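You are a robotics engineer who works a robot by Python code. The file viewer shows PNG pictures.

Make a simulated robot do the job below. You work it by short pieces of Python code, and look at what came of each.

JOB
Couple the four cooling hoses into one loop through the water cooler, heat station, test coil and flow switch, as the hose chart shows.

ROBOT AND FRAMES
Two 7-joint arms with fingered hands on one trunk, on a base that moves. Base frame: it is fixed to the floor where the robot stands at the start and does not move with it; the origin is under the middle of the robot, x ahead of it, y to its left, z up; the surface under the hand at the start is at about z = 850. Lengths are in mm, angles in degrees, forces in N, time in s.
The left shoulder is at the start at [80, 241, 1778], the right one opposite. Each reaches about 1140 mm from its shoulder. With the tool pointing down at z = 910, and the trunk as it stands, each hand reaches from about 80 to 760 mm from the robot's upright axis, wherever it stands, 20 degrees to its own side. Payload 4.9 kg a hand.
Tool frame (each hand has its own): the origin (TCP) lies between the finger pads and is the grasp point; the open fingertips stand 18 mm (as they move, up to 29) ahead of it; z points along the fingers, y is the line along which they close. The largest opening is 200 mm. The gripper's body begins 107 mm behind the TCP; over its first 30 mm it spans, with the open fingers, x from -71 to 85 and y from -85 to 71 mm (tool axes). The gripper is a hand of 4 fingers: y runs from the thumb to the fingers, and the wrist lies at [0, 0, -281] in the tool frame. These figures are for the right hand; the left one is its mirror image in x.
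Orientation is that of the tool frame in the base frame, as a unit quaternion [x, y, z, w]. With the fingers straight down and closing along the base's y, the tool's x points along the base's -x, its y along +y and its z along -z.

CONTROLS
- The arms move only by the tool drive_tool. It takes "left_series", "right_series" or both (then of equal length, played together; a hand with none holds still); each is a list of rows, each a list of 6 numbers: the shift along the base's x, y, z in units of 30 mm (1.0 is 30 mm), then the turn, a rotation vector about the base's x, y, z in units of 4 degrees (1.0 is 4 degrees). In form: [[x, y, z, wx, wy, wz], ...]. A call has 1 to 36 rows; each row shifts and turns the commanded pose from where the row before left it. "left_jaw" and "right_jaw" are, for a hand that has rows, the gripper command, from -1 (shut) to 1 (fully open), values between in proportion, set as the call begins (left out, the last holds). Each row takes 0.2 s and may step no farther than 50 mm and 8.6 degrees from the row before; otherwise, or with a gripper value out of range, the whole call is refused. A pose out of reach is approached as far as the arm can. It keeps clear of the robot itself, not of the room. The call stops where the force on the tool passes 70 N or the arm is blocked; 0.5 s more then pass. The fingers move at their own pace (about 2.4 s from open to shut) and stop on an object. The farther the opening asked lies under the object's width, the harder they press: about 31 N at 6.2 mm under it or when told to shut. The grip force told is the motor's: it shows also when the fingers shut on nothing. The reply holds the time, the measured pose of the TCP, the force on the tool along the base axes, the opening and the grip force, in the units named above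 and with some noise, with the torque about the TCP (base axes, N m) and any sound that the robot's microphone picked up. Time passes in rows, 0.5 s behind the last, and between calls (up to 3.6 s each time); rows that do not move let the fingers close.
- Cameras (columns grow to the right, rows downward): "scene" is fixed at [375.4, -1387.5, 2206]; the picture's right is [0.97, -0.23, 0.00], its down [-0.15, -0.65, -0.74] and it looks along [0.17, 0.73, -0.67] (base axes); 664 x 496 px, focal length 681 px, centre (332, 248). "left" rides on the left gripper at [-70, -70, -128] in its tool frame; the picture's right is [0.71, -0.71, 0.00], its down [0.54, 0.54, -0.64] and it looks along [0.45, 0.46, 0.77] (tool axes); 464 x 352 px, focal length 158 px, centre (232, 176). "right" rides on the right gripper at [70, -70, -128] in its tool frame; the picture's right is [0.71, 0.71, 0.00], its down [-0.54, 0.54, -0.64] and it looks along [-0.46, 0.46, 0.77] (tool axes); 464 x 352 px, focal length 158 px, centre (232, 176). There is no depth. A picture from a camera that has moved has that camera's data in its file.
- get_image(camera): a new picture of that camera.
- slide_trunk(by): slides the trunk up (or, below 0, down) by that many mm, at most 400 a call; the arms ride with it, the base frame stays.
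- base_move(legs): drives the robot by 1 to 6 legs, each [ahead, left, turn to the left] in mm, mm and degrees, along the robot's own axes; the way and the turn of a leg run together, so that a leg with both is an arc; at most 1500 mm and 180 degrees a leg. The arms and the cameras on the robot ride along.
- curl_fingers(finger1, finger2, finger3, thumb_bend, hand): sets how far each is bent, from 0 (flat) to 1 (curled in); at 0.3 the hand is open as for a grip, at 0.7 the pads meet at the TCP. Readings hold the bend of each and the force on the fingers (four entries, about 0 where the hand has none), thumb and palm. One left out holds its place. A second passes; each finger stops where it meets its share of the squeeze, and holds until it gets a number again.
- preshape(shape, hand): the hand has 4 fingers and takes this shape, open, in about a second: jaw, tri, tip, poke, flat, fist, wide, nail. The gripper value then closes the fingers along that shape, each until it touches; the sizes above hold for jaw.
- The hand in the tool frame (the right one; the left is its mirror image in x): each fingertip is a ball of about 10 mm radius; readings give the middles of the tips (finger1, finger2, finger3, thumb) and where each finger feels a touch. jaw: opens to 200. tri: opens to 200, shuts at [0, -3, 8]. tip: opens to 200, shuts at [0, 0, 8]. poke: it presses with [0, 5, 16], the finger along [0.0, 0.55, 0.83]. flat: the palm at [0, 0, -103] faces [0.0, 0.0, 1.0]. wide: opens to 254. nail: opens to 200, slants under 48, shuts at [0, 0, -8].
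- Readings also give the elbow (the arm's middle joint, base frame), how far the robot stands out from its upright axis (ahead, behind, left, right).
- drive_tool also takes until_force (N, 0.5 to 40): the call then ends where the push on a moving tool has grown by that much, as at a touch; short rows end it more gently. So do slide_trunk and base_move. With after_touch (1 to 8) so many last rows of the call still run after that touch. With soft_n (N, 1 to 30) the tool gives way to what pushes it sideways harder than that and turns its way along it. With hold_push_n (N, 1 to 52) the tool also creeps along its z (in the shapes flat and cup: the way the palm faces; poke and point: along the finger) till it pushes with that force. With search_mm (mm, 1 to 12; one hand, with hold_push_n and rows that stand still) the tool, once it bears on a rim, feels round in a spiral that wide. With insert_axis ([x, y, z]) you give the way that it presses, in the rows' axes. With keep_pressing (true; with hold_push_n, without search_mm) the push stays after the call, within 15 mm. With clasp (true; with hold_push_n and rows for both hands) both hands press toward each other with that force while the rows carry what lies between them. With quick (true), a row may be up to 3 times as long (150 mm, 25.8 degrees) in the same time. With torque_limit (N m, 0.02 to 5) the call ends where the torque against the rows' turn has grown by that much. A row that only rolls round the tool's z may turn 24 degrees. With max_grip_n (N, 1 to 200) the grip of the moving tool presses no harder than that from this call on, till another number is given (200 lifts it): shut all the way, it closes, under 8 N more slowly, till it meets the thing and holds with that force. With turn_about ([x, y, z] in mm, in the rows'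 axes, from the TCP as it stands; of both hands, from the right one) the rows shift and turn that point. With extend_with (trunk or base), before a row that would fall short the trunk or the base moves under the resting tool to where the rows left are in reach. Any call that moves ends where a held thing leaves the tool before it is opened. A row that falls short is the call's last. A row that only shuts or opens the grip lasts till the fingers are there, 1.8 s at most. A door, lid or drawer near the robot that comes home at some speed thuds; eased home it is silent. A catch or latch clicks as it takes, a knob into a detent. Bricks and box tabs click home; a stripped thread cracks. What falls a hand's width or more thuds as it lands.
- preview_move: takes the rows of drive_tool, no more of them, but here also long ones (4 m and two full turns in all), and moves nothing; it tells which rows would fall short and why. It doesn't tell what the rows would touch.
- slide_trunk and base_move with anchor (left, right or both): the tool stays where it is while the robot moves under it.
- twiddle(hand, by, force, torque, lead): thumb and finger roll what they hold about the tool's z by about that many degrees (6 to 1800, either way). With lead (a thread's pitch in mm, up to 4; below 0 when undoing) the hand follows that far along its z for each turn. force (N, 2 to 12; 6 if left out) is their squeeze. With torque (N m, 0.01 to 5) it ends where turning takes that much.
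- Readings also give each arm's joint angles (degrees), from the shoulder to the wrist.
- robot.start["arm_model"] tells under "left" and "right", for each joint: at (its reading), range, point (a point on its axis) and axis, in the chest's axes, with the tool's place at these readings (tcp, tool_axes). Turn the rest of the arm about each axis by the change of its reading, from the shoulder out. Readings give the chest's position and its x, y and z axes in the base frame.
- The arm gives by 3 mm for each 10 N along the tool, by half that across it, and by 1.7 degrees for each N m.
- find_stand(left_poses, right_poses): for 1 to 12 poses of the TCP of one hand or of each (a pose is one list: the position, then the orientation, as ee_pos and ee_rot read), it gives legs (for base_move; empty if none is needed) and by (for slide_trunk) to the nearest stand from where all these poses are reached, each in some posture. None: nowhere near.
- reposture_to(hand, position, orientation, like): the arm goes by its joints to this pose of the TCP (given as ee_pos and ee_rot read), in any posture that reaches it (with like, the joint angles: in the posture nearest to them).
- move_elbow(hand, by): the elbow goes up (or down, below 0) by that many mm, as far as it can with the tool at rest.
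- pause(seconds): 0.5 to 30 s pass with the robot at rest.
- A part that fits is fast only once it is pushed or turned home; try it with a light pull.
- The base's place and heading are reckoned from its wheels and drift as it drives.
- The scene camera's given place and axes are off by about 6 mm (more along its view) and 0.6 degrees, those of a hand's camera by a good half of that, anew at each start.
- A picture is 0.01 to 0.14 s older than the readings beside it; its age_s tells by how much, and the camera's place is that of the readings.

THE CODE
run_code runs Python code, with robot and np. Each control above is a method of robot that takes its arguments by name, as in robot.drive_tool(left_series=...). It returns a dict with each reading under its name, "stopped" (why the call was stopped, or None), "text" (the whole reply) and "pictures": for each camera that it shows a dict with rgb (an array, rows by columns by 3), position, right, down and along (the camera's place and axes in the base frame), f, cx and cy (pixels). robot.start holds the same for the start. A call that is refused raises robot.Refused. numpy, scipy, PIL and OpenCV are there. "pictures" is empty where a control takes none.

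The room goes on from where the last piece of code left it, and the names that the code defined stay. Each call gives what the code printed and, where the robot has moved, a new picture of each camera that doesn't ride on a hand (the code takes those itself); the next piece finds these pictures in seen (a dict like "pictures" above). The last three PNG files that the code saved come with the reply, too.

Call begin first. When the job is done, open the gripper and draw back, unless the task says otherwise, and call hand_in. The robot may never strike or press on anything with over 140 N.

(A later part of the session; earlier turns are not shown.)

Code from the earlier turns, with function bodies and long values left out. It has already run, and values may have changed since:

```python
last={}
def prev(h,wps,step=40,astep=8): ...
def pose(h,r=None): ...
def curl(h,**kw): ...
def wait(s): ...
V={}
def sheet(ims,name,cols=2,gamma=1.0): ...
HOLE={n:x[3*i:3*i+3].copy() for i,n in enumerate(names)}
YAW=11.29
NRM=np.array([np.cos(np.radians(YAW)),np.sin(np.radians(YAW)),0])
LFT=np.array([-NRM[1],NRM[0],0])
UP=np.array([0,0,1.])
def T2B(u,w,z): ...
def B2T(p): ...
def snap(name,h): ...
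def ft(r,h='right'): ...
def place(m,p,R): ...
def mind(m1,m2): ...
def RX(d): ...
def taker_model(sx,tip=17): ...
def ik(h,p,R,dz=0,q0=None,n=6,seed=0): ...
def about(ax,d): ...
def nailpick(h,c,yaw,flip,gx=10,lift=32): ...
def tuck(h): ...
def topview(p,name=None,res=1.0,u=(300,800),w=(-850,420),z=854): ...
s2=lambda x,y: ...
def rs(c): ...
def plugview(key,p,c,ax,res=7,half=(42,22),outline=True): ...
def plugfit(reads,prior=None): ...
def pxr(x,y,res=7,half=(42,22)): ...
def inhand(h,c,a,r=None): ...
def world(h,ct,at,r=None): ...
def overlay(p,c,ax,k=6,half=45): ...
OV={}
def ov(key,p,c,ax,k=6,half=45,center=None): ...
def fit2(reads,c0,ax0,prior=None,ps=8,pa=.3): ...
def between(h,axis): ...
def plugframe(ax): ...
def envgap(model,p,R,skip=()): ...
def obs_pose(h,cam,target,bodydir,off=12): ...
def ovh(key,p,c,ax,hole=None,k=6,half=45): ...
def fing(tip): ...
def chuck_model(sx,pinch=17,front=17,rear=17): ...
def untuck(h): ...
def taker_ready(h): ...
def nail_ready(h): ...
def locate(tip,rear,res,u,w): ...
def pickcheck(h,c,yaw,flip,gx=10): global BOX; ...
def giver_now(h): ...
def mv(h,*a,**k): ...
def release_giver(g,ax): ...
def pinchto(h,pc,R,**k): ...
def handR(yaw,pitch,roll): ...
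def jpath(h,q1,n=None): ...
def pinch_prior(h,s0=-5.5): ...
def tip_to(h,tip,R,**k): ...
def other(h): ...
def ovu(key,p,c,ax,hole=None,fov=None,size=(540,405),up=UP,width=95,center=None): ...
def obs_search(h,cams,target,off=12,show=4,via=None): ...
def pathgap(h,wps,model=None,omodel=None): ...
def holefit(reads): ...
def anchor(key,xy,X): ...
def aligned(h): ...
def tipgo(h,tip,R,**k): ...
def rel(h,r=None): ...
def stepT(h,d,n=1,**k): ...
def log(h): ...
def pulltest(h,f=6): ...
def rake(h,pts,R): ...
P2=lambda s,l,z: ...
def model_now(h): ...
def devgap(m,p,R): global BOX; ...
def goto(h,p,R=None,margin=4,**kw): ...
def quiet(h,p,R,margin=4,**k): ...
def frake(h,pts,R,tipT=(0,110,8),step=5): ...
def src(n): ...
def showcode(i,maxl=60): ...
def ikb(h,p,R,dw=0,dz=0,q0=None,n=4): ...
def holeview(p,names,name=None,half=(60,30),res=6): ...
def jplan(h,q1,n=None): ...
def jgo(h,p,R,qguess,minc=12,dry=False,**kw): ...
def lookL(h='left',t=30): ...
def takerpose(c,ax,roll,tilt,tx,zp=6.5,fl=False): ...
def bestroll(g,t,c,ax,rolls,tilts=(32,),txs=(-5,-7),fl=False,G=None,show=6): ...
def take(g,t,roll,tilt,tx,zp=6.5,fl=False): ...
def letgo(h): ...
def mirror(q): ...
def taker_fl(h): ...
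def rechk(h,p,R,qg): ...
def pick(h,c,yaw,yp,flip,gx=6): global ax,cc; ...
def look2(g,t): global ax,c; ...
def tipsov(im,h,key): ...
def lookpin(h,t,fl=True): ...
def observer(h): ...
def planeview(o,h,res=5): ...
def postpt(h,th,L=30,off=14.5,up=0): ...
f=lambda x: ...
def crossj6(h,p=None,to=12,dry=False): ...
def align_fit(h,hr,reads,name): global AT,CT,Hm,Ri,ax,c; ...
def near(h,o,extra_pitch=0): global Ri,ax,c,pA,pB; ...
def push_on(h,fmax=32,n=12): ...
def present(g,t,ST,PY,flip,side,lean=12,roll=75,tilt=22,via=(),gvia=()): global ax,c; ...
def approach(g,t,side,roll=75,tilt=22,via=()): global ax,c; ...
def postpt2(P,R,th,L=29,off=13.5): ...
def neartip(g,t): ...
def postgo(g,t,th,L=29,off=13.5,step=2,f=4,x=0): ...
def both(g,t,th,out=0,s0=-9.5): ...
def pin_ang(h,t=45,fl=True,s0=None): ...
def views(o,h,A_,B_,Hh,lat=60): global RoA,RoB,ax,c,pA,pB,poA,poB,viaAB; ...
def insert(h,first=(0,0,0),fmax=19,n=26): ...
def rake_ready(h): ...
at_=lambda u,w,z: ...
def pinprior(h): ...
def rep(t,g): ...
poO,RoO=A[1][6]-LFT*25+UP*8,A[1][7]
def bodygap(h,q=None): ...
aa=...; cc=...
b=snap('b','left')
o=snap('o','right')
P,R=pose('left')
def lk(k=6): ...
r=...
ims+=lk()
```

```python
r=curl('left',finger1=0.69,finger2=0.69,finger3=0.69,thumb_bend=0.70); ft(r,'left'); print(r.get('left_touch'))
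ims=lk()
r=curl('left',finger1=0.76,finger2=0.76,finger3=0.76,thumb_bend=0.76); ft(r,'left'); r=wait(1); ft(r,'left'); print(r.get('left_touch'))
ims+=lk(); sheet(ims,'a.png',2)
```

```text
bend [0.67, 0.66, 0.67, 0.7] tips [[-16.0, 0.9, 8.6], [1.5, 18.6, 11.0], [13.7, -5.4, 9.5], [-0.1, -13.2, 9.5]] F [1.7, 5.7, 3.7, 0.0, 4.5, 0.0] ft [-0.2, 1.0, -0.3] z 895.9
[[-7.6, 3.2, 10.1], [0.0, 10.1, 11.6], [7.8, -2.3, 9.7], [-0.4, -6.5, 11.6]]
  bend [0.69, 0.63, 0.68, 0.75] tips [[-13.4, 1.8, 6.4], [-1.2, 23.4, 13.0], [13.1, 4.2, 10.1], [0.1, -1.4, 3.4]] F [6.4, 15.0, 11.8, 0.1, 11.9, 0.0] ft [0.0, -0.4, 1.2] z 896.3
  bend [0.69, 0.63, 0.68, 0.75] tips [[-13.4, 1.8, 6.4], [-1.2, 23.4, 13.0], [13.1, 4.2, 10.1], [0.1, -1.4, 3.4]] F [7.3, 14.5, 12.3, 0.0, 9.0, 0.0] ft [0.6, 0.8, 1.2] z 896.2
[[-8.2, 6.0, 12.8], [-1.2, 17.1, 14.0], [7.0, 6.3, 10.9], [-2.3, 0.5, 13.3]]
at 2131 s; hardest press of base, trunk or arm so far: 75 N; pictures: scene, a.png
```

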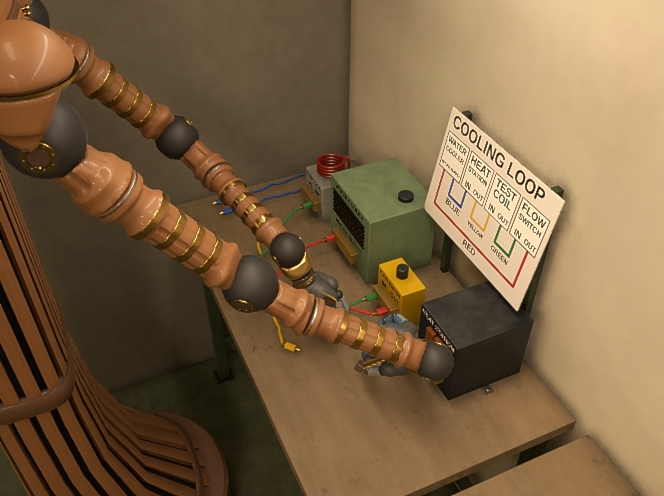

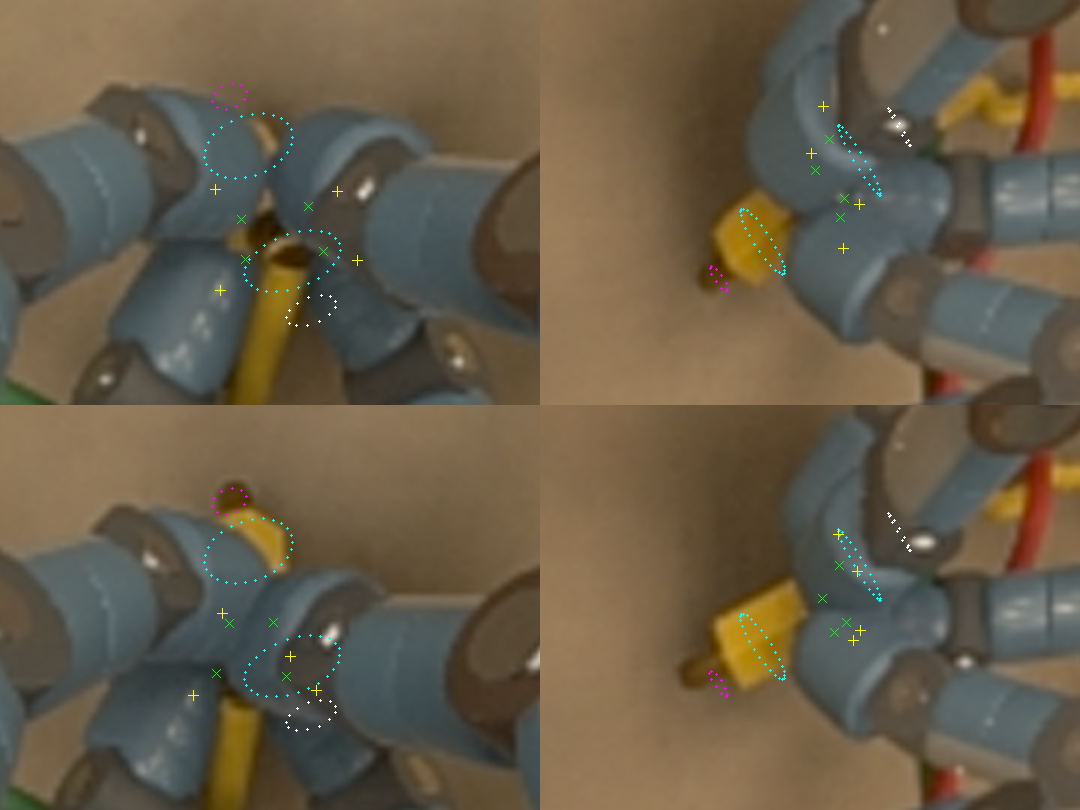

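```python
P,R=pose('left'); a_=R.apply([-.4,-.35,.85]); a_/=np.linalg.norm(a_); c_=P+R.apply([-5,3,23])
b=snap('b','left'); o=snap('o','right')
sheet([tipsov(ov('T',b,c_,a_,k=8,half=34),'left','T'),tipsov(ov('O',o,c_,a_,k=8,half=34),'left','O')],'a.png',2)
```

```text
at 2131 s; hardest press of base, trunk or arm so far: 75 N; pictures: a.png
```

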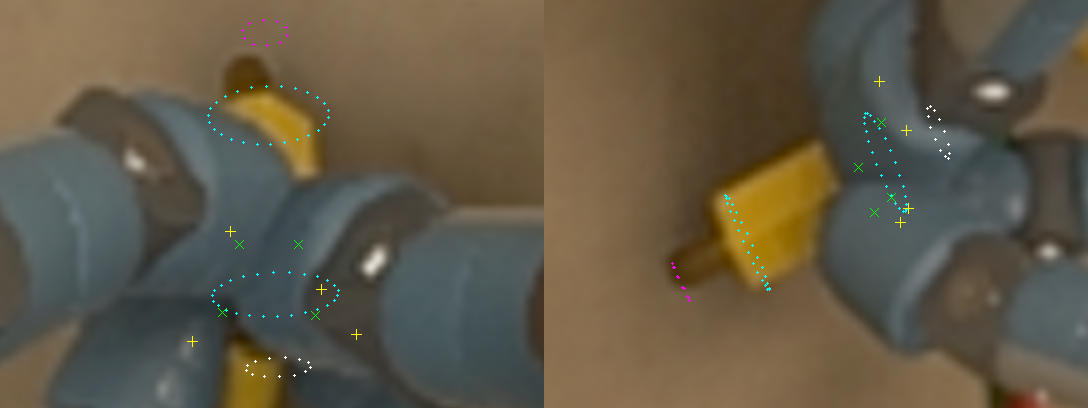

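```python
cc,aa=fit2({'T':[(28,246,68),(None,256,140)],'O':[(28,128,272),(14,191,240),(-14,300,187)]},c_,a_,ps=10,pa=.5)
CT,AT=inhand('left',cc,aa); print(CT,AT,'rear',CT-14*AT,'ferrule',CT-24.5*AT,'tip z',(cc+28*aa)[2],B2T(aa))
for t in last['left_fingertips']:
    d=np.array(t)-CT; s=d@AT; print(round(s,1),round(np.linalg.norm(d-s*AT),1))
sheet([tipsov(ov('T',b,cc,aa,k=8,half=34),'left','T'),tipsov(ov('O',o,cc,aa,k=8,half=34),'left','O')],'a.png',2)
```

```text
fit [ 657.   -236.08  870.79] [ 0.49 -0.13 -0.86] res [ 0.3 -2.1  1.  -0.8  1.5 -0.8  2.3 -0.2 -2.   0.3  0.  -0.6 -0.6 -0.9]
[-4.98  4.15 29.49] [-0.14  0.02  0.99] rear [-3.    3.84 15.64] ferrule [-1.51  3.6   5.24] tip z 846.6502632468246 [ 0.46 -0.22 -0.86]
-21.7 11.8
-16.4 19.7
-21.8 15.2
-26.7 5.1
at 2131 s; hardest press of base, trunk or arm so far: 75 N; pictures: a.png
```

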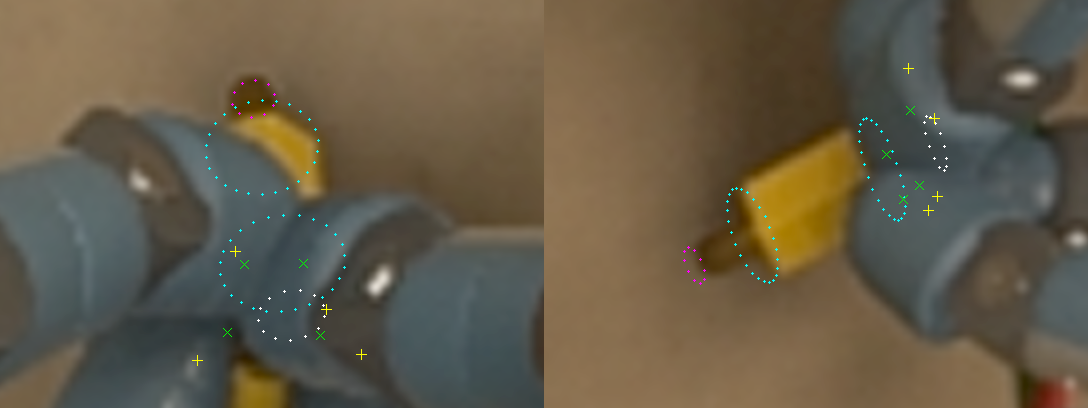

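```python
P,R=pose('left'); r=quiet('left',P-UP*3,R,step=1,until_force=2); ft(r,'left')
r=curl('left',finger1=0.664,finger2=0.664,finger3=0.664,thumb_bend=0.660); r=wait(.5); ft(r,'left'); print(r.get('left_touch'))
ims=lk()
P,R=pose('left'); r=quiet('left',P+R.apply([0,0,7]),R,step=1.5,until_force=3); wait(.5); ft(last,'left'); print(r['stopped'],last.get('left_touch'))
ims+=lk(); sheet(ims,'a.png',2)
```

```text
stopped in row 3 (left hand): the force on the tool changed by as much as was asked; the c [ 582.2  -356.38  896.2 ] [-0.3, 1.1, 0.4]
  bend [0.69, 0.63, 0.68, 0.75] tips [[-13.4, 1.8, 6.4], [-1.2, 23.4, 13.0], [13.1, 4.2, 10.1], [0.1, -1.4, 3.4]] F [7.1, 14.5, 12.4, 0.1, 9.0, 0.0] ft [-0.3, 1.1, 0.4] z 896.2
  bend [0.66, 0.66, 0.66, 0.66] tips [[-20.1, 1.8, 8.4], [0.0, 20.1, 8.8], [19.0, 0.9, 9.1], [0.1, -20.8, 9.1]] F [0.1, 0.0, 0.2, 0.0, 0.0, 0.1] ft [-0.3, 0.4, 0.2] z 896.0
None
  bend [0.66, 0.66, 0.66, 0.66] tips [[-20.1, 1.8, 8.4], [0.3, 20.3, 7.2], [19.0, 0.9, 9.1], [0.1, -20.8, 9.1]] F [0.0, 0.0, 0.1, 0.0, 0.1, 0.1] ft [1.1, 0.2, -0.4] z 888.6
None None
at 2136 s; hardest press of base, trunk or arm so far: 75 N; pictures: scene, a.png
```

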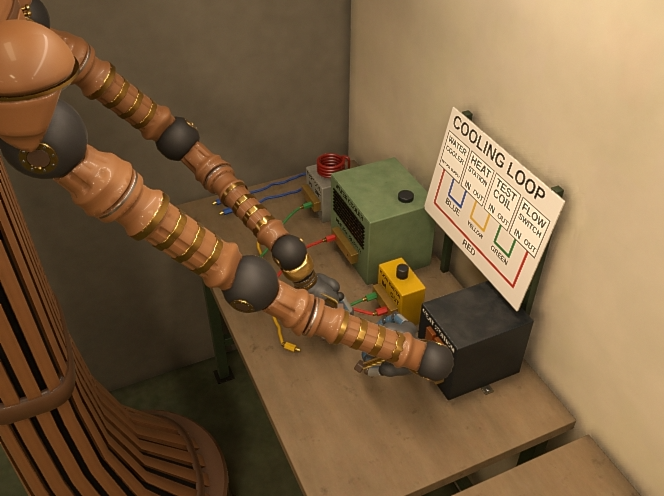

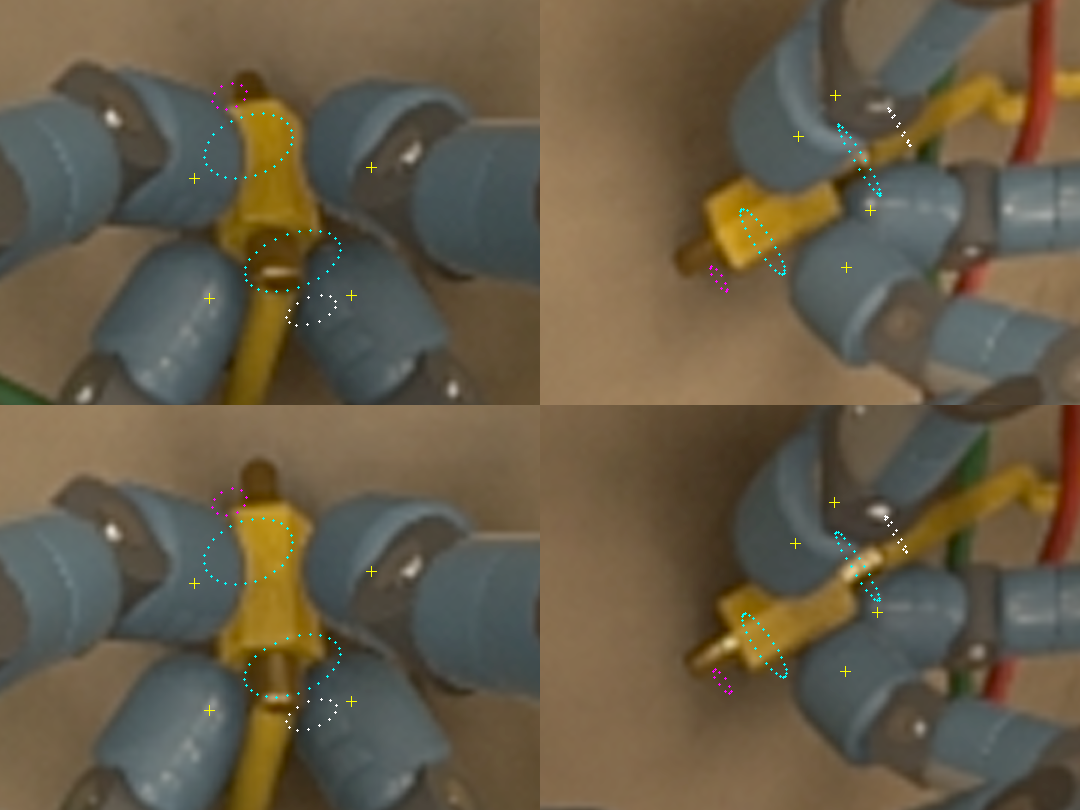

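```python
P,R=pose('left'); a_=R.apply([-.4,-.35,.85]); a_/=np.linalg.norm(a_); c_=P+R.apply([-4,-3,20])
cc,aa=fit2({'T':[(28,258,62),(14,264,122),(-14,272,240),(-24.5,276,295)],'O':[(28,150,257),(14,198,228),(-14,296,178),(-24.5,335,150)]},c_,a_,ps=10,pa=.5)
CT,AT=inhand('left',cc,aa); print(CT,AT,'rear',CT-14*AT,'ferrule',CT-24.5*AT,'tip z',(cc+28*aa)[2],B2T(aa),np.degrees(np.arcsin(aa[2])),np.degrees(np.arctan2(*B2T(aa)[1::-1])))
def tipsrel(h):
    for t in last[h+'_fingertips']:
        d=np.array(t)-CT; s=d@AT; print('  s',round(s,1),'r',round(np.linalg.norm(d-s*AT),1),end=';')
    print()
tipsrel('left')
sheet([tipsov(ov('T',V['b'],cc,aa,k=8,half=34),'left','T'),tipsov(ov('O',V['o'],cc,aa,k=8,half=34),'left','O')],'a.png',2)
```

```text
fit [ 655.59 -239.4   866.92] [ 0.55 -0.43 -0.72] res [ 1.4 -1.8  0.8 -0.8  1.3 -2.1  1.4 -1.1 -1.4  2.4 -2.1  2.4 -0.1  0.6 -2.3  1.   0.1  0.4 -0.5 -0.1 -0.2]
[-2.46  0.87 24.43] [-0.33 -0.25  0.91] rear [ 2.18  4.35 11.69] ferrule [5.65 6.96 2.13] tip z 846.8701134470089 [ 0.46 -0.53 -0.72] -45.73211237943148 -48.86516574791671
  s -9.0 r 22.1;  s -21.4 r 14.9;  s -21.1 r 15.9;  s -9.4 r 25.0;
at 2136 s; hardest press of base, trunk or arm so far: 75 N; pictures: a.png
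```

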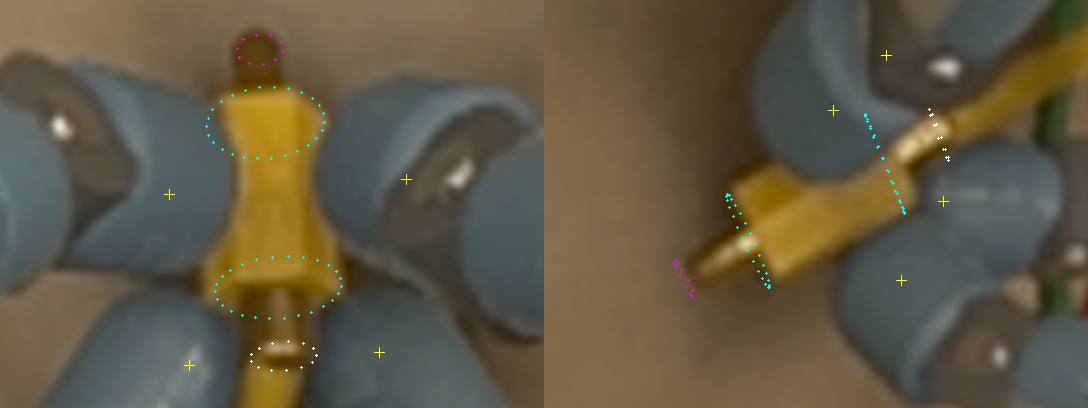

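```python
r=curl('left',finger1=0.645,finger2=0.645,finger3=0.645,thumb_bend=0.645); r=curl('left',finger1=0.62,finger2=0.62,finger3=0.62,thumb_bend=0.62); wait(.5)
ims=lk()
P,R=pose('left'); r=quiet('left',P-R.apply([0,0,45]),R,step=4,until_force=3); wait(.5); print(r['stopped']); ft(last,'left')
b=snap('b','left'); o=snap('o','right')
ims+=[tipsov(ov('T',b,cc,aa),'left','T'),tipsov(ov('O',o,cc,aa),'left','O')]; sheet(ims,'a.png',2)
for ro in (0,180):
    print(ro,ik('left',P,handR(YAW-45,-66,ro),q0=last['left_joint angles'][:6]+[53 if ro==180 else 170])[0][:4],ik('left',P,handR(YAW-45,-66,ro),q0=last['left_joint angles'][:6]+[53 if ro==0 else 170])[0][:4])
for ro in (135,-135,-45,45): print(ro,ik('left',HOLE['coilIN']-NRM*45,handR(YAW,-20,ro),q0=[-10,0,0,80,0,15,0])[0][:4])
```

```text
None
  bend [0.62, 0.62, 0.62, 0.62] tips [[-30.3, 0.4, 8.0], [0.1, 30.3, 7.7], [29.8, -0.2, 7.3], [-0.6, -29.4, 8.2]] F [0.0, 0.1, 0.0, 0.1, 0.0, 0.0] ft [-0.5, 0.5, -0.4] z 930.8
0 (0.1, 56.0, array([  6.,  22., -61.,  71.,  16., -59.,   8.]), array([ 242.,   30., 1238.])) (0.0, 56.0, array([  6.,  21., -60.,  71.,  16., -59.,   7.]), array([ 241.,   29., 1237.]))
180 (0.1, 22.0, array([-79.,  23.,  65.,  71.,  -9., -61., 150.]), array([ 128., -132., 1240.])) (0.1, 23.0, array([-80.,  24.,  68.,  71., -10., -61., 149.]), array([ 126., -139., 1243.]))
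135 (0.0, 63.0, array([-27.,  -3.,  46.,  70., -85.,  18., -55.]), array([  74.,   73., 1198.]))
-135 (0.0, 64.0, array([ 30.,  -2.,  -8.,  70.,  91., -21.,  36.]), array([  80.,   57., 1197.]))
-45 (0.0, 64.0, array([ 30.,  -2.,  -8.,  70.,  91., -21., -54.]), array([  80.,   57., 1197.]))
45 (0.0, 63.0, array([-27.,  -3.,  46.,  70., -85.,  18.,  35.]), array([  74.,   73., 1198.]))
at 2141 s; hardest press of base, trunk or arm so far: 75 N; pictures: scene, a.png
```

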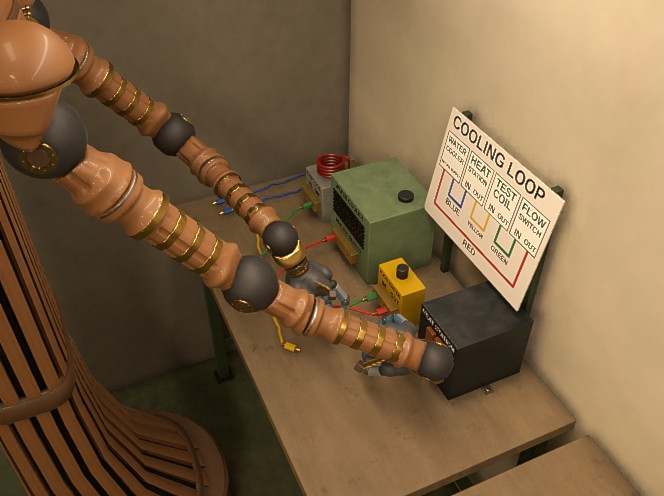

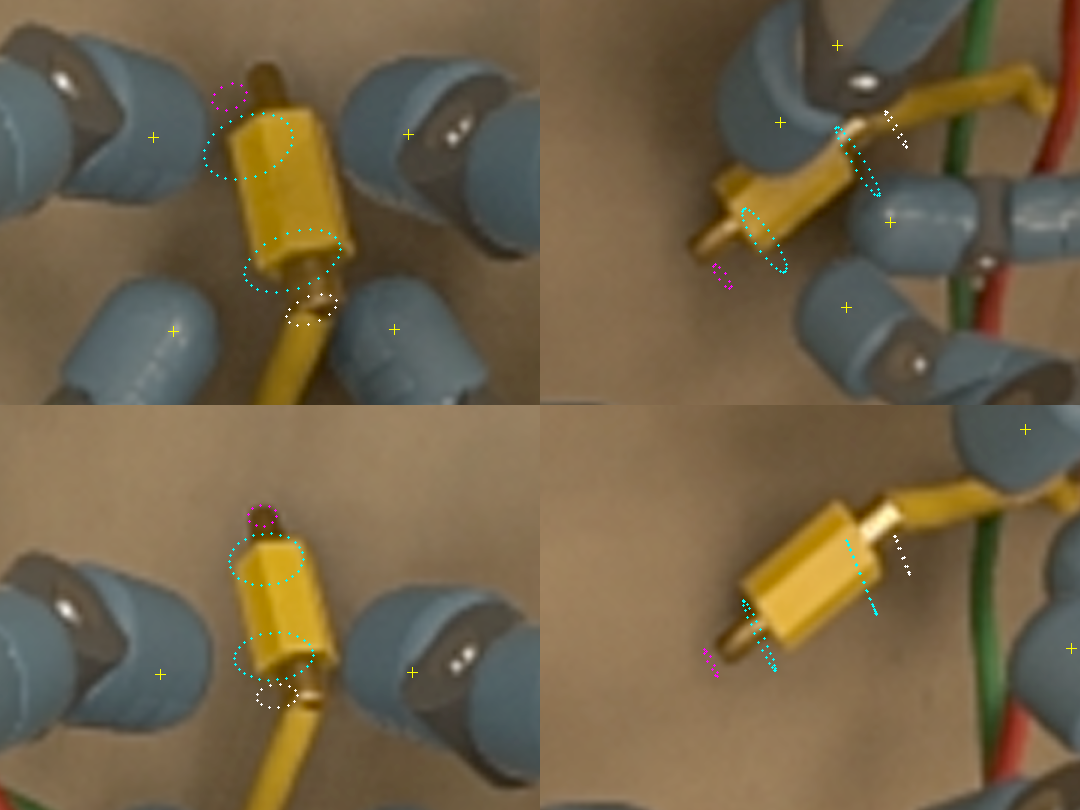

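```python
ontable=lambda c,a:[((c+28*a)[2]-852.0)/.7]
cc,aa=fit2({'T':[(28,262,112),(-14,297,255),(-24.5,310,295)],'O':[(28,185,250),(14,225,217),(-14,318,128),(-24.5,357,105)]},cc,aa,ontable,ps=10,pa=.5)
hd=np.degrees(np.arctan2(*B2T(aa)[1::-1])); print(B2T(cc),np.degrees(np.arcsin(aa[2])),hd)
V['b1']=V['b']; OV['T1']=OV['T']
Rg=handR(YAW+hd,-70,0); pg=cc-6*aa-Rg.apply([0,0,7.5])
P,R=pose('left'); r=goto('left',P-R.apply([0,0,15]),R)
W=[(pg-Rg.apply([0,0,60]),Rg)]
print(pathgap('left',W+[(pg,Rg)],model_now('left'),place(model_now('right'),*pose('right'))),prev('left',W)[:60])
r=goto('left',*W[0],astep=5); print(r['left_joint angles'],bodygap('left')[0])
curl('left',finger1=0.63,finger3=0.63,finger2=0.58,thumb_bend=0.60); ft(wait(1),'left')
r=goto('left',pg-Rg.apply([0,0,36]),Rg,step=4,fine=True,until_force=2); wait(.5)
b=snap('b','left'); o=snap('o','right')
sheet([tipsov(ov('T',b,cc,aa),'left','T'),tipsov(ov('O',o,cc,aa),'left','O')],'a.png',2)
```

```text
fit [ 650.49 -240.57  867.21] [ 0.7  -0.43 -0.58] res [ 1.   0.2  2.2 -2.5  1.2 -2.7 -0.9  1.6 -0.5  0.  -3.3  1.5 -0.   0.6 -0.5 -0.1  0.  -0.2  0.4 -1.3]
[ 590.8  -363.27  867.21] -35.21125599930574 -42.71653150430413
((-0.9, 11, 11), 41.9) every row is in reach
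left fingertips at the last pose, as n
[6.2, 66.3, -123.4, 81.9, 45.1, -44.8, 62.4] 501
  bend [0.63, 0.57, 0.63, 0.6] tips [[-26.8, -0.1, 8.2], [-0.4, 41.0, 7.9], [28.2, -0.7, 7.9], [0.0, -34.5, 7.6]] F [0.1, 0.0, 0.1, 0.1, 0.1, 0.0] ft [0.3, -0.1, 0.0] z 934.8
at 2152 s; hardest press of base, trunk or arm so far: 75 N; pictures: scene, a.png
```

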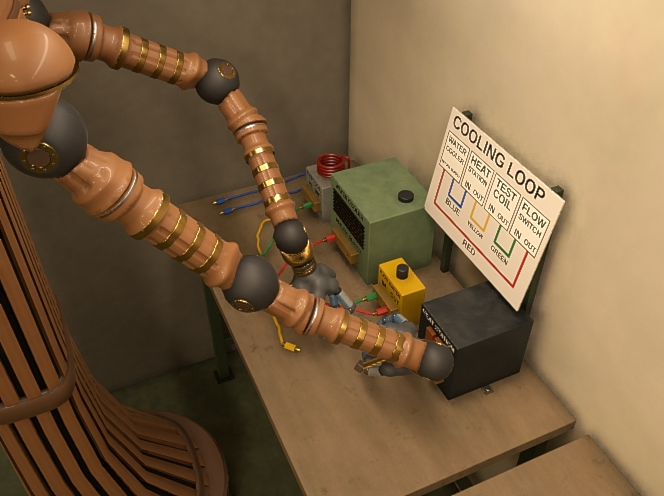

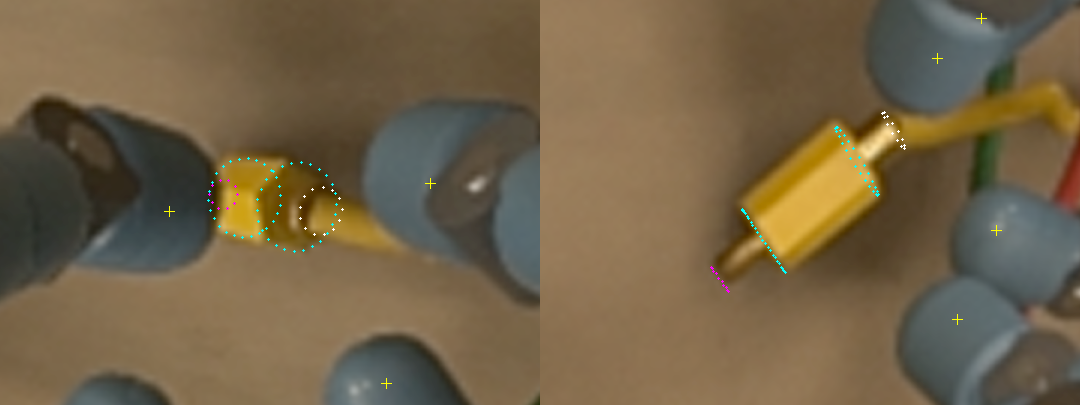

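```python
cc,aa=fit2({'T1':[(28,262,112),(-14,297,255),(-24.5,310,295)],'T':[(14,250,197),(-14,291,205),(-24.5,308,213)],'O':[(28,183,273),(14,223,238),(-14,316,152),(-24.5,355,127)]},cc,aa,ontable,ps=10,pa=.5)
hd=np.degrees(np.arctan2(*B2T(aa)[1::-1])); print(B2T(cc),np.degrees(np.arcsin(aa[2])),hd)
curl('left',thumb_bend=0.617); wait(.5)
Rg=handR(YAW+hd,-72,0); pg=cc-5.5*aa-Rg.apply([0,0,7.3]); print(envgap(model_now('left'),pg,Rg))
r=goto('left',pg-Rg.apply([0,0,30]),Rg,step=3,fine=True,until_force=2)
r=quiet('left',pg,Rg,step=2,until_force=2); wait(.5); print(r['stopped'],inhand('left',cc-5.5*aa,aa)); ft(last,'left')
b=snap('b','left'); o=snap('o','right')
sheet([tipsov(ov('T',b,cc,aa),'left','T'),tipsov(ov('O',o,cc,aa),'left','O')],'a.png',2)
```

```text
fit [ 650.32 -240.95  867.43] [ 0.69 -0.39 -0.61] res [ 1.  -0.4  3.  -2.1  2.3 -2.1 -0.4  0.9 -1.  -0.6  0.7 -1.4 -0.8  1.4 -1.1  0.2 -3.4  1.1 -0.9  0.4 -0.  -0.   0.  -0.1 -0.1 -2.2]
[ 590.56 -363.61  867.43] -37.29094457736527 -40.87188504646422
(-0.7, 11, 11)
stopped in row 16 (left hand): the force on the tool changed by as much as was asked; the  [ 584.04 -358.38  880.1 ] [-0.1, 1.2, 2.0]
stopped in row 16 (left hand): the force on the tool changed by as much as was asked; the commanded pose now lies on the row's line, as far along as the tool got (array([1.35, 0.4 , 9.65]), array([0.  , 0.57, 0.82]))
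  bend [0.63, 0.57, 0.63, 0.6] tips [[-26.8, -0.1, 8.2], [-0.4, 41.0, 7.9], [28.2, -0.7, 7.9], [0.0, -33.1, 8.0]] F [0.1, 0.1, 0.0, 0.0, 0.1, 0.0] ft [0.7, 0.0, 0.8] z 879.8
at 2159 s; hardest press of base, trunk or arm so far: 75 N; pictures: scene, a.png
```

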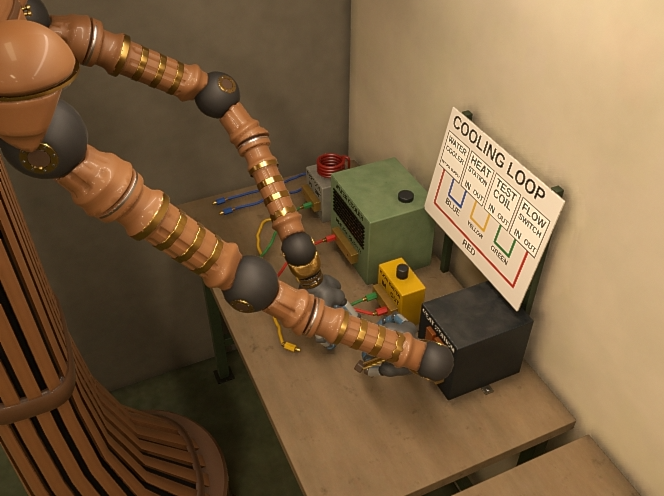

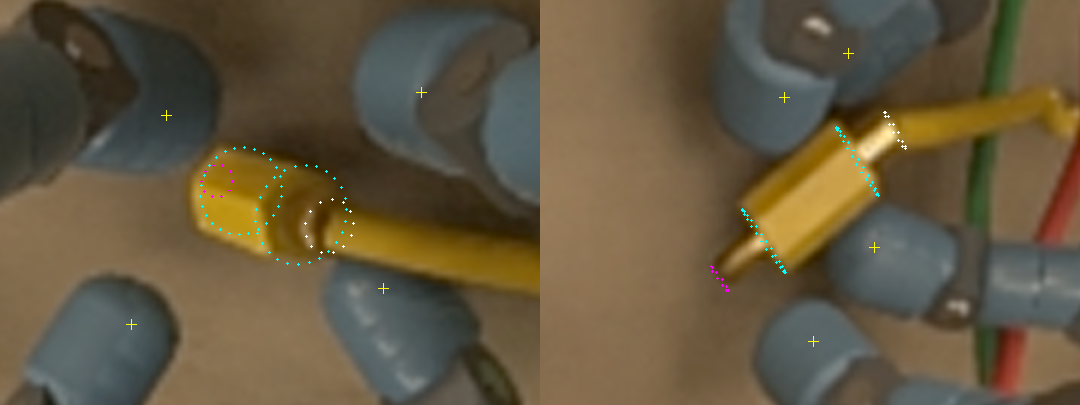

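```python
curl('left',finger1=0.66,finger3=0.66); r=curl('left',finger1=0.76,finger3=0.76); r=wait(1); ft(r,'left'); print(r.get('left_touch'))
b=snap('b','left'); o=snap('o','right')
sheet([tipsov(ov('T',b,cc,aa),'left','T'),tipsov(ov('O',o,cc,aa),'left','O')],'a.png',2)
```

```text
bend [0.68, 0.57, 0.68, 0.61] tips [[-15.2, 0.4, 6.5], [-0.4, 41.0, 7.9], [15.3, 0.2, 7.2], [-0.4, -32.6, 7.6]] F [8.5, 0.1, 8.7, 0.0, 0.2, 0.1] ft [0.0, 0.9, 0.2] z 879.9
[[-7.6, 1.0, 7.1], None, [8.4, -1.0, 7.3], None]
at 2163 s; hardest press of base, trunk or arm so far: 75 N; pictures: scene, a.png
```

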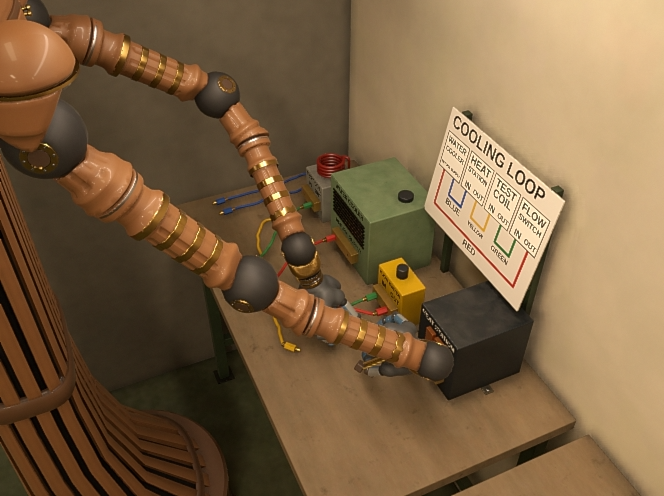

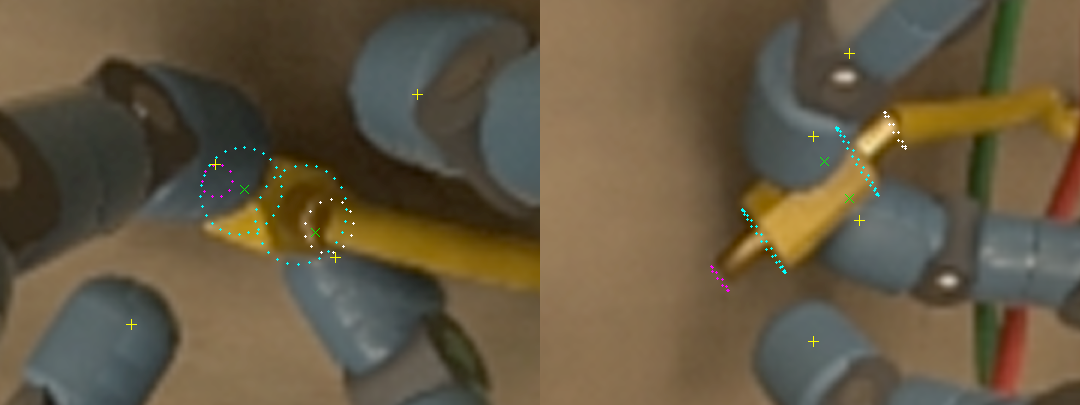

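```python
P,R=pose('left'); r=quiet('left',P+UP*25,R,step=4); ft(r,'left'); print(r.get('left_touch'))
def lk(a=(0,.3,.95),s0=-7.5):
    b=snap('b','left'); o=snap('o','right'); P,R=pose('left'); a_=R.apply(np.array(a)/np.linalg.norm(a)); c_=P+R.apply([0,0,7.5])-s0*a_
    return [tipsov(ov('T',b,c_,a_),'left','T'),tipsov(ov('O',o,c_,a_),'left','O')]
for f2,tb in ((0.63,0.635),(0.655,0.655),(0.675,0.67)):
    r=curl('left',finger2=f2,thumb_bend=tb); ft(r,'left'); print(r.get('left_touch'))
    if min(r['left_finger forces'][0],r['left_finger forces'][2])<4: break
sheet(lk(),'a.png',2)
```

```text
bend [0.68, 0.57, 0.68, 0.61] tips [[-15.6, -0.3, 6.9], [-0.4, 41.0, 7.9], [15.3, 0.2, 7.2], [-0.4, -32.6, 7.6]] F [8.5, 0.0, 8.8, 0.0, 0.1, 0.0] ft [0.0, 0.2, -0.5] z 903.7
[[-8.0, 2.0, 6.4], None, [8.6, -0.2, 7.9], None]
  bend [0.68, 0.63, 0.68, 0.63] tips [[-15.6, -0.3, 6.9], [-0.1, 28.0, 8.6], [15.3, 0.2, 7.2], [-0.1, -27.6, 7.3]] F [8.5, 0.1, 8.6, 0.0, 0.0, 0.1] ft [-0.4, -0.1, -0.4] z 903.5
[[-8.2, 0.8, 7.4], None, [8.5, -1.2, 7.5], None]
  bend [0.68, 0.65, 0.68, 0.65] tips [[-15.6, -0.3, 6.9], [-0.2, 22.4, 8.3], [15.3, 0.2, 7.2], [0.2, -22.4, 8.0]] F [8.5, 0.4, 8.6, 0.1, 0.2, 0.0] ft [0.1, -0.2, -0.3] z 903.5
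[[-8.1, 1.5, 6.1], None, [8.9, -0.8, 8.2], None]
  bend [0.69, 0.66, 0.68, 0.65] tips [[-15.2, -1.0, 7.1], [0.2, 19.3, 9.1], [16.4, 1.1, 7.3], [0.6, -19.2, 7.0]] F [8.4, 0.1, 8.8, 0.1, 0.7, 0.0] ft [0.2, 0.1, -0.3] z 903.5
[[-8.3, -0.6, 7.4], None, [9.3, -0.1, 6.7], [3.1, -12.1, 4.8]]
at 2167 s; hardest press of base, trunk or arm so far: 75 N; pictures: scene, a.png
```

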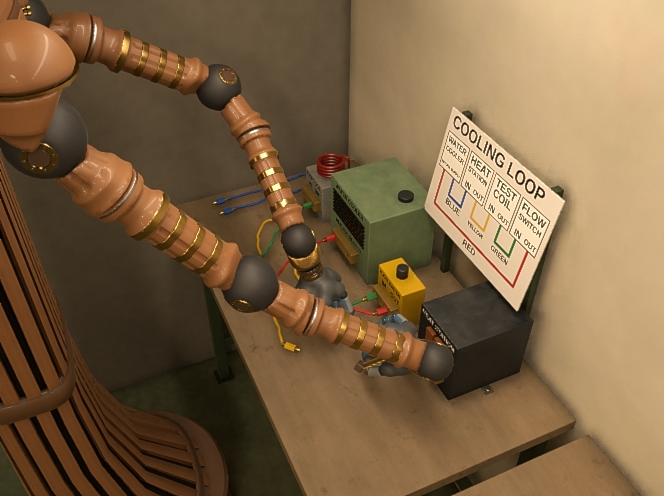

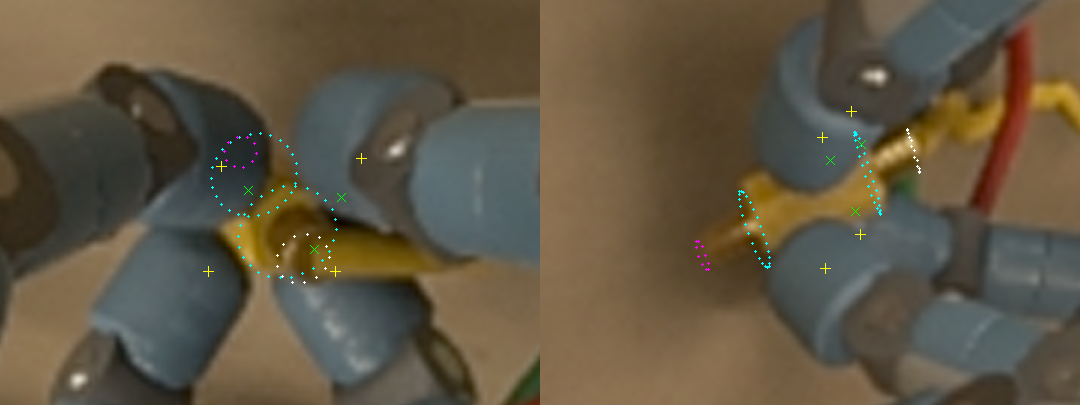

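```python
ims=[]
for f2,tb in ((0.70,0.69),(0.76,0.72)):
    r=curl('left',finger2=f2,thumb_bend=tb); r=wait(1); ft(r,'left'); print(r.get('left_touch'))
    ims+=lk((0,.15,1),-6.5)
    if min(r['left_finger forces'][0],r['left_finger forces'][2])<4: break
sheet(ims,'a.png',2)
```

```text
bend [0.69, 0.65, 0.68, 0.7] tips [[-13.9, -1.4, 6.9], [-0.8, 16.9, 12.3], [15.5, 4.2, 8.0], [-0.1, -14.9, 12.8]] F [6.9, 6.6, 7.9, 0.0, 7.7, 0.0] ft [-0.8, 0.7, -1.1] z 903.5
[[-8.0, 0.2, 6.7], [-1.7, 9.9, 12.8], [8.8, -0.2, 7.0], [1.8, -9.0, 11.4]]
  bend [0.7, 0.64, 0.69, 0.7] tips [[-12.8, 1.6, 5.7], [-1.9, 19.3, 13.5], [13.9, -0.5, 7.0], [0.5, -9.1, 8.9]] F [0.0, 7.8, 5.2, 0.0, 10.0, 0.1] ft [-0.3, -0.7, -1.1] z 903.5
[None, [-1.1, 15.0, 11.8], [7.8, 1.3, 6.7], [-1.0, -2.8, 9.0]]
at 2171 s; hardest press of base, trunk or arm so far: 75 N; pictures: scene, a.png
```

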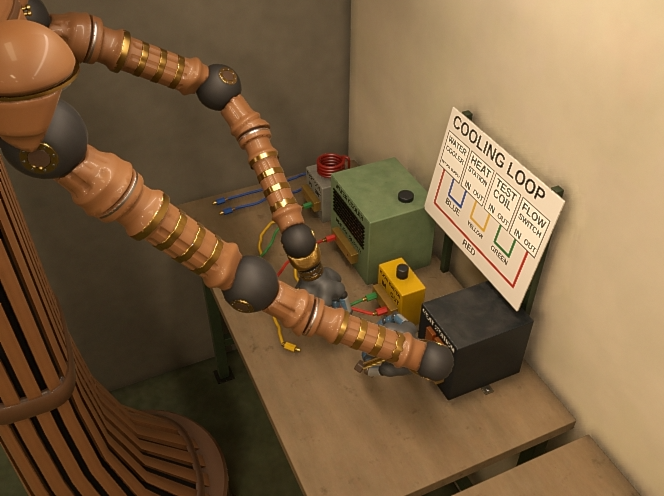

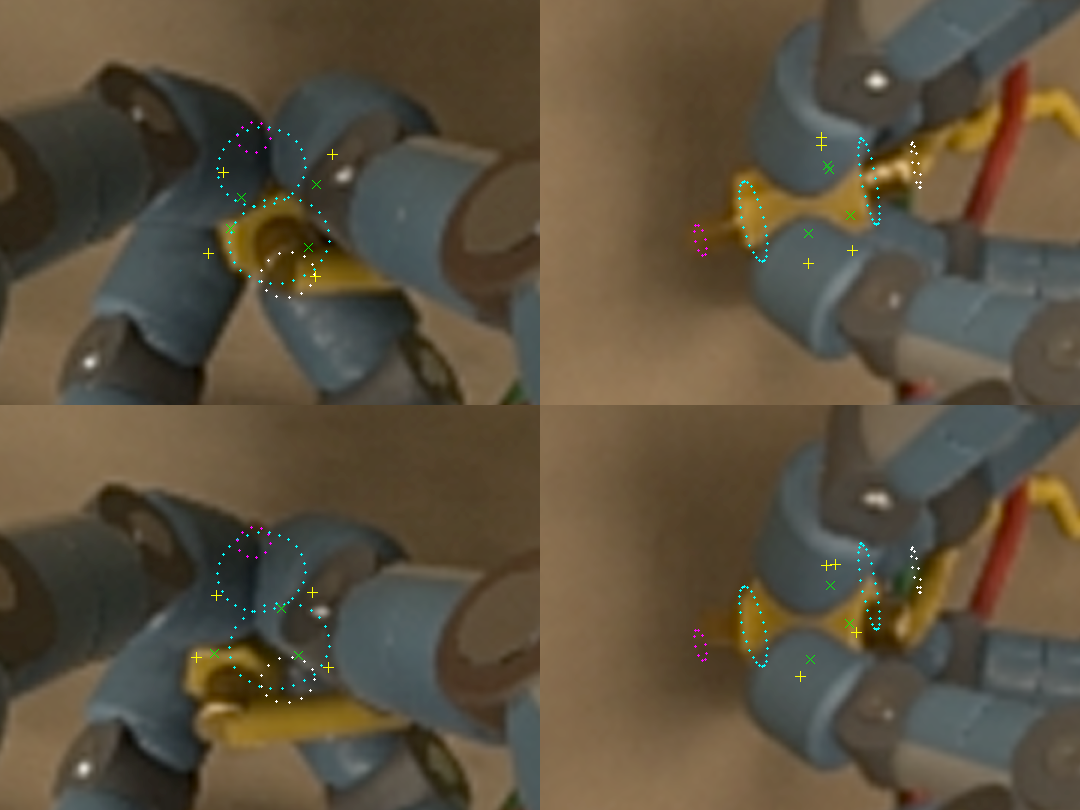

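```python
r=curl('left',finger2=0.70,thumb_bend=0.68,finger1=0.76,finger3=0.76); r=wait(1); ft(r,'left'); print(r.get('left_touch'))
ims=lk((0,0,1),-6.5)
r=wait(2); ft(r,'left'); print(r.get('left_touch'))
sheet(ims,'a.png',2)
```

```text
bend [0.7, 0.66, 0.69, 0.68] tips [[-12.2, -2.0, 6.1], [-0.5, 17.3, 10.5], [13.4, -2.3, 6.8], [-0.5, -14.9, 9.0]] F [10.3, 5.0, 9.9, 0.0, 0.0, 0.0] ft [0.6, -0.4, -2.1] z 903.5
[[-7.2, 0.9, 8.9], [-0.1, 13.3, 9.6], [8.1, 0.9, 7.0], None]
  bend [0.7, 0.66, 0.69, 0.68] tips [[-12.2, -2.0, 6.1], [-0.5, 17.3, 10.5], [13.4, -2.3, 6.8], [-0.5, -14.9, 9.0]] F [10.2, 5.1, 9.9, 0.0, 0.1, 0.0] ft [-0.4, 0.1, -0.3] z 903.5
[[-6.2, 1.0, 8.7], [-1.2, 13.3, 10.3], [7.8, 0.8, 7.2], None]
at 2175 s; hardest press of base, trunk or arm so far: 75 N; pictures: scene, a.png
```

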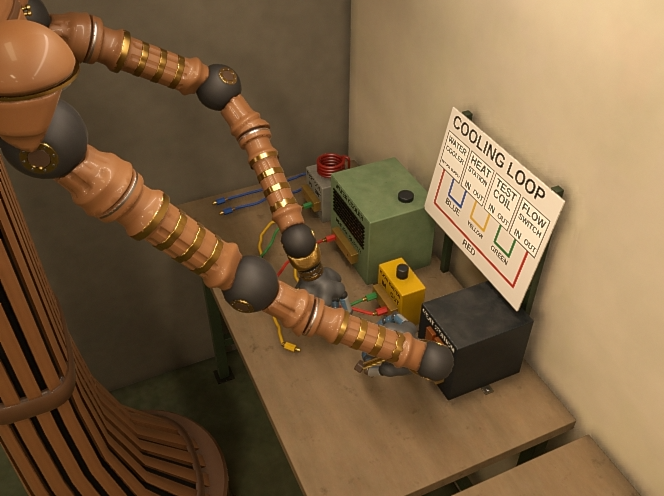

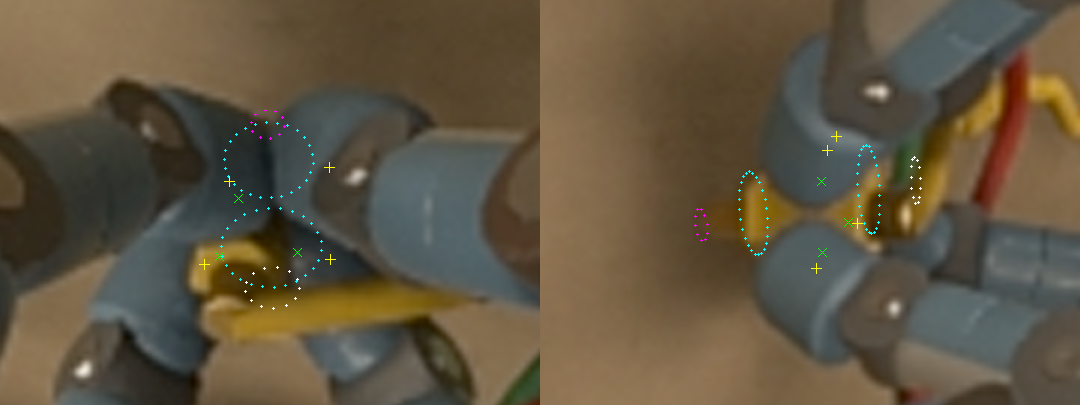

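```python
r=curl('left',thumb_bend=0.70); r=wait(1.5); ft(r,'left'); print(r.get('left_touch'))
ims=lk((0,-.2,1),-6.5); sheet(ims,'a.png',2)
```

```text
bend [0.7, 0.66, 0.69, 0.7] tips [[-12.2, -1.4, 6.0], [-0.5, 17.3, 10.5], [13.4, -2.3, 6.8], [-0.8, -14.1, 9.5]] F [10.7, 6.1, 10.7, 0.0, 0.0, 0.1] ft [-0.1, -0.9, -0.8] z 903.5
[[-6.8, 1.4, 8.8], [-0.5, 12.8, 10.7], [7.9, 1.1, 6.6], None]
at 2177 s; hardest press of base, trunk or arm so far: 75 N; pictures: scene, a.png
```

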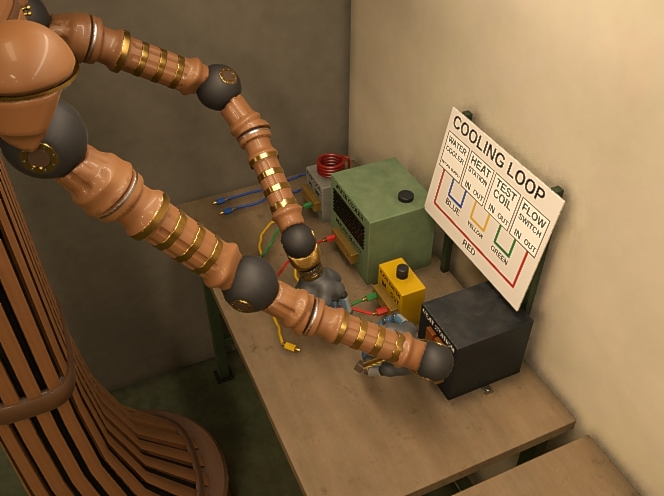

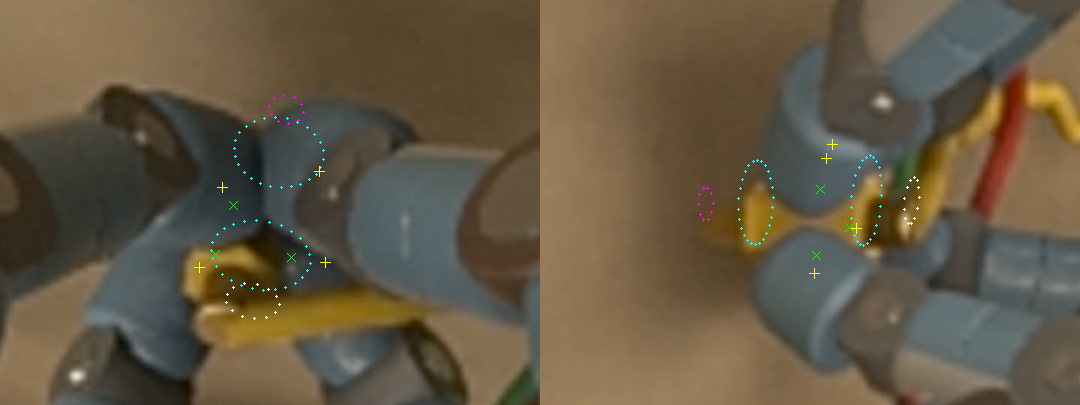

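```python
P,R=pose('left'); a_=R.apply([0,-.1,1.]); a_/=np.linalg.norm(a_); c_=P+R.apply([0.5,5,14])
def ringprior(h,m):
    P,R=pose(h); m=np.array(m,float)
    def pr(c,a):
        ct=R.inv().apply(c-P); at=R.inv().apply(a); e=ct+at*((m[2]-ct[2])/at[2])-m
        return [e[0]/1.,e[1]/1.]
    return pr
cc,aa=fit2({'T':[(-24.5,217,318),(-14,234,275)],'O':[(28,163,228),(14,212,219),(-24.5,368,218)]},c_,a_,ringprior('left',[0.5,5,8]),ps=10,pa=.5)
CT,AT=inhand('left',cc,aa); print(CT,AT); tipsrel('left')
W=[(poO+UP*90-LFT*30-NRM*40,RoO),(T2B(520,-560,1080),RoO)]
print(prev('right',W)[:60],pathgap('right',W,model_now('right'),place(model_now('left'),*pose('left'))))
r=goto('right',*W[0],step=15); r=goto('right',*W[1]); print(r['right_joint angles'],bodygap('right'))
topview(snap('s','scene'),'a.png',1.1,u=(300,800),w=(-700,420))
```

```text
fit [ 650.41 -241.34  892.02] [ 0.12 -0.   -0.99] res [ 1.   1.  -1.   0.8  1.2 -1.1 -1.9 -1.  -0.4 -0.2 -0.1 -0.   0.  -0.1 -0.2 -1.4  0.2]
[-0.63  4.08 13.43] [ 0.06 -0.21  0.98]
  s -6.8 r 13.2;  s -5.6 r 12.3;  s -4.3 r 16.2;  s -0.0 r 18.6;
every row is in reach
right fingertips at the last pose, as  ((33.1, 3, 6), 47.6)
[66.5, 22.6, -43.2, 79.8, 68.0, -115.7, -55.1] (453, array([ 180., -416., -401.]), array([ 555., -593., -393.]))
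at 2181 s; hardest press of base, trunk or arm so far: 75 N; pictures: scene, a.png
```

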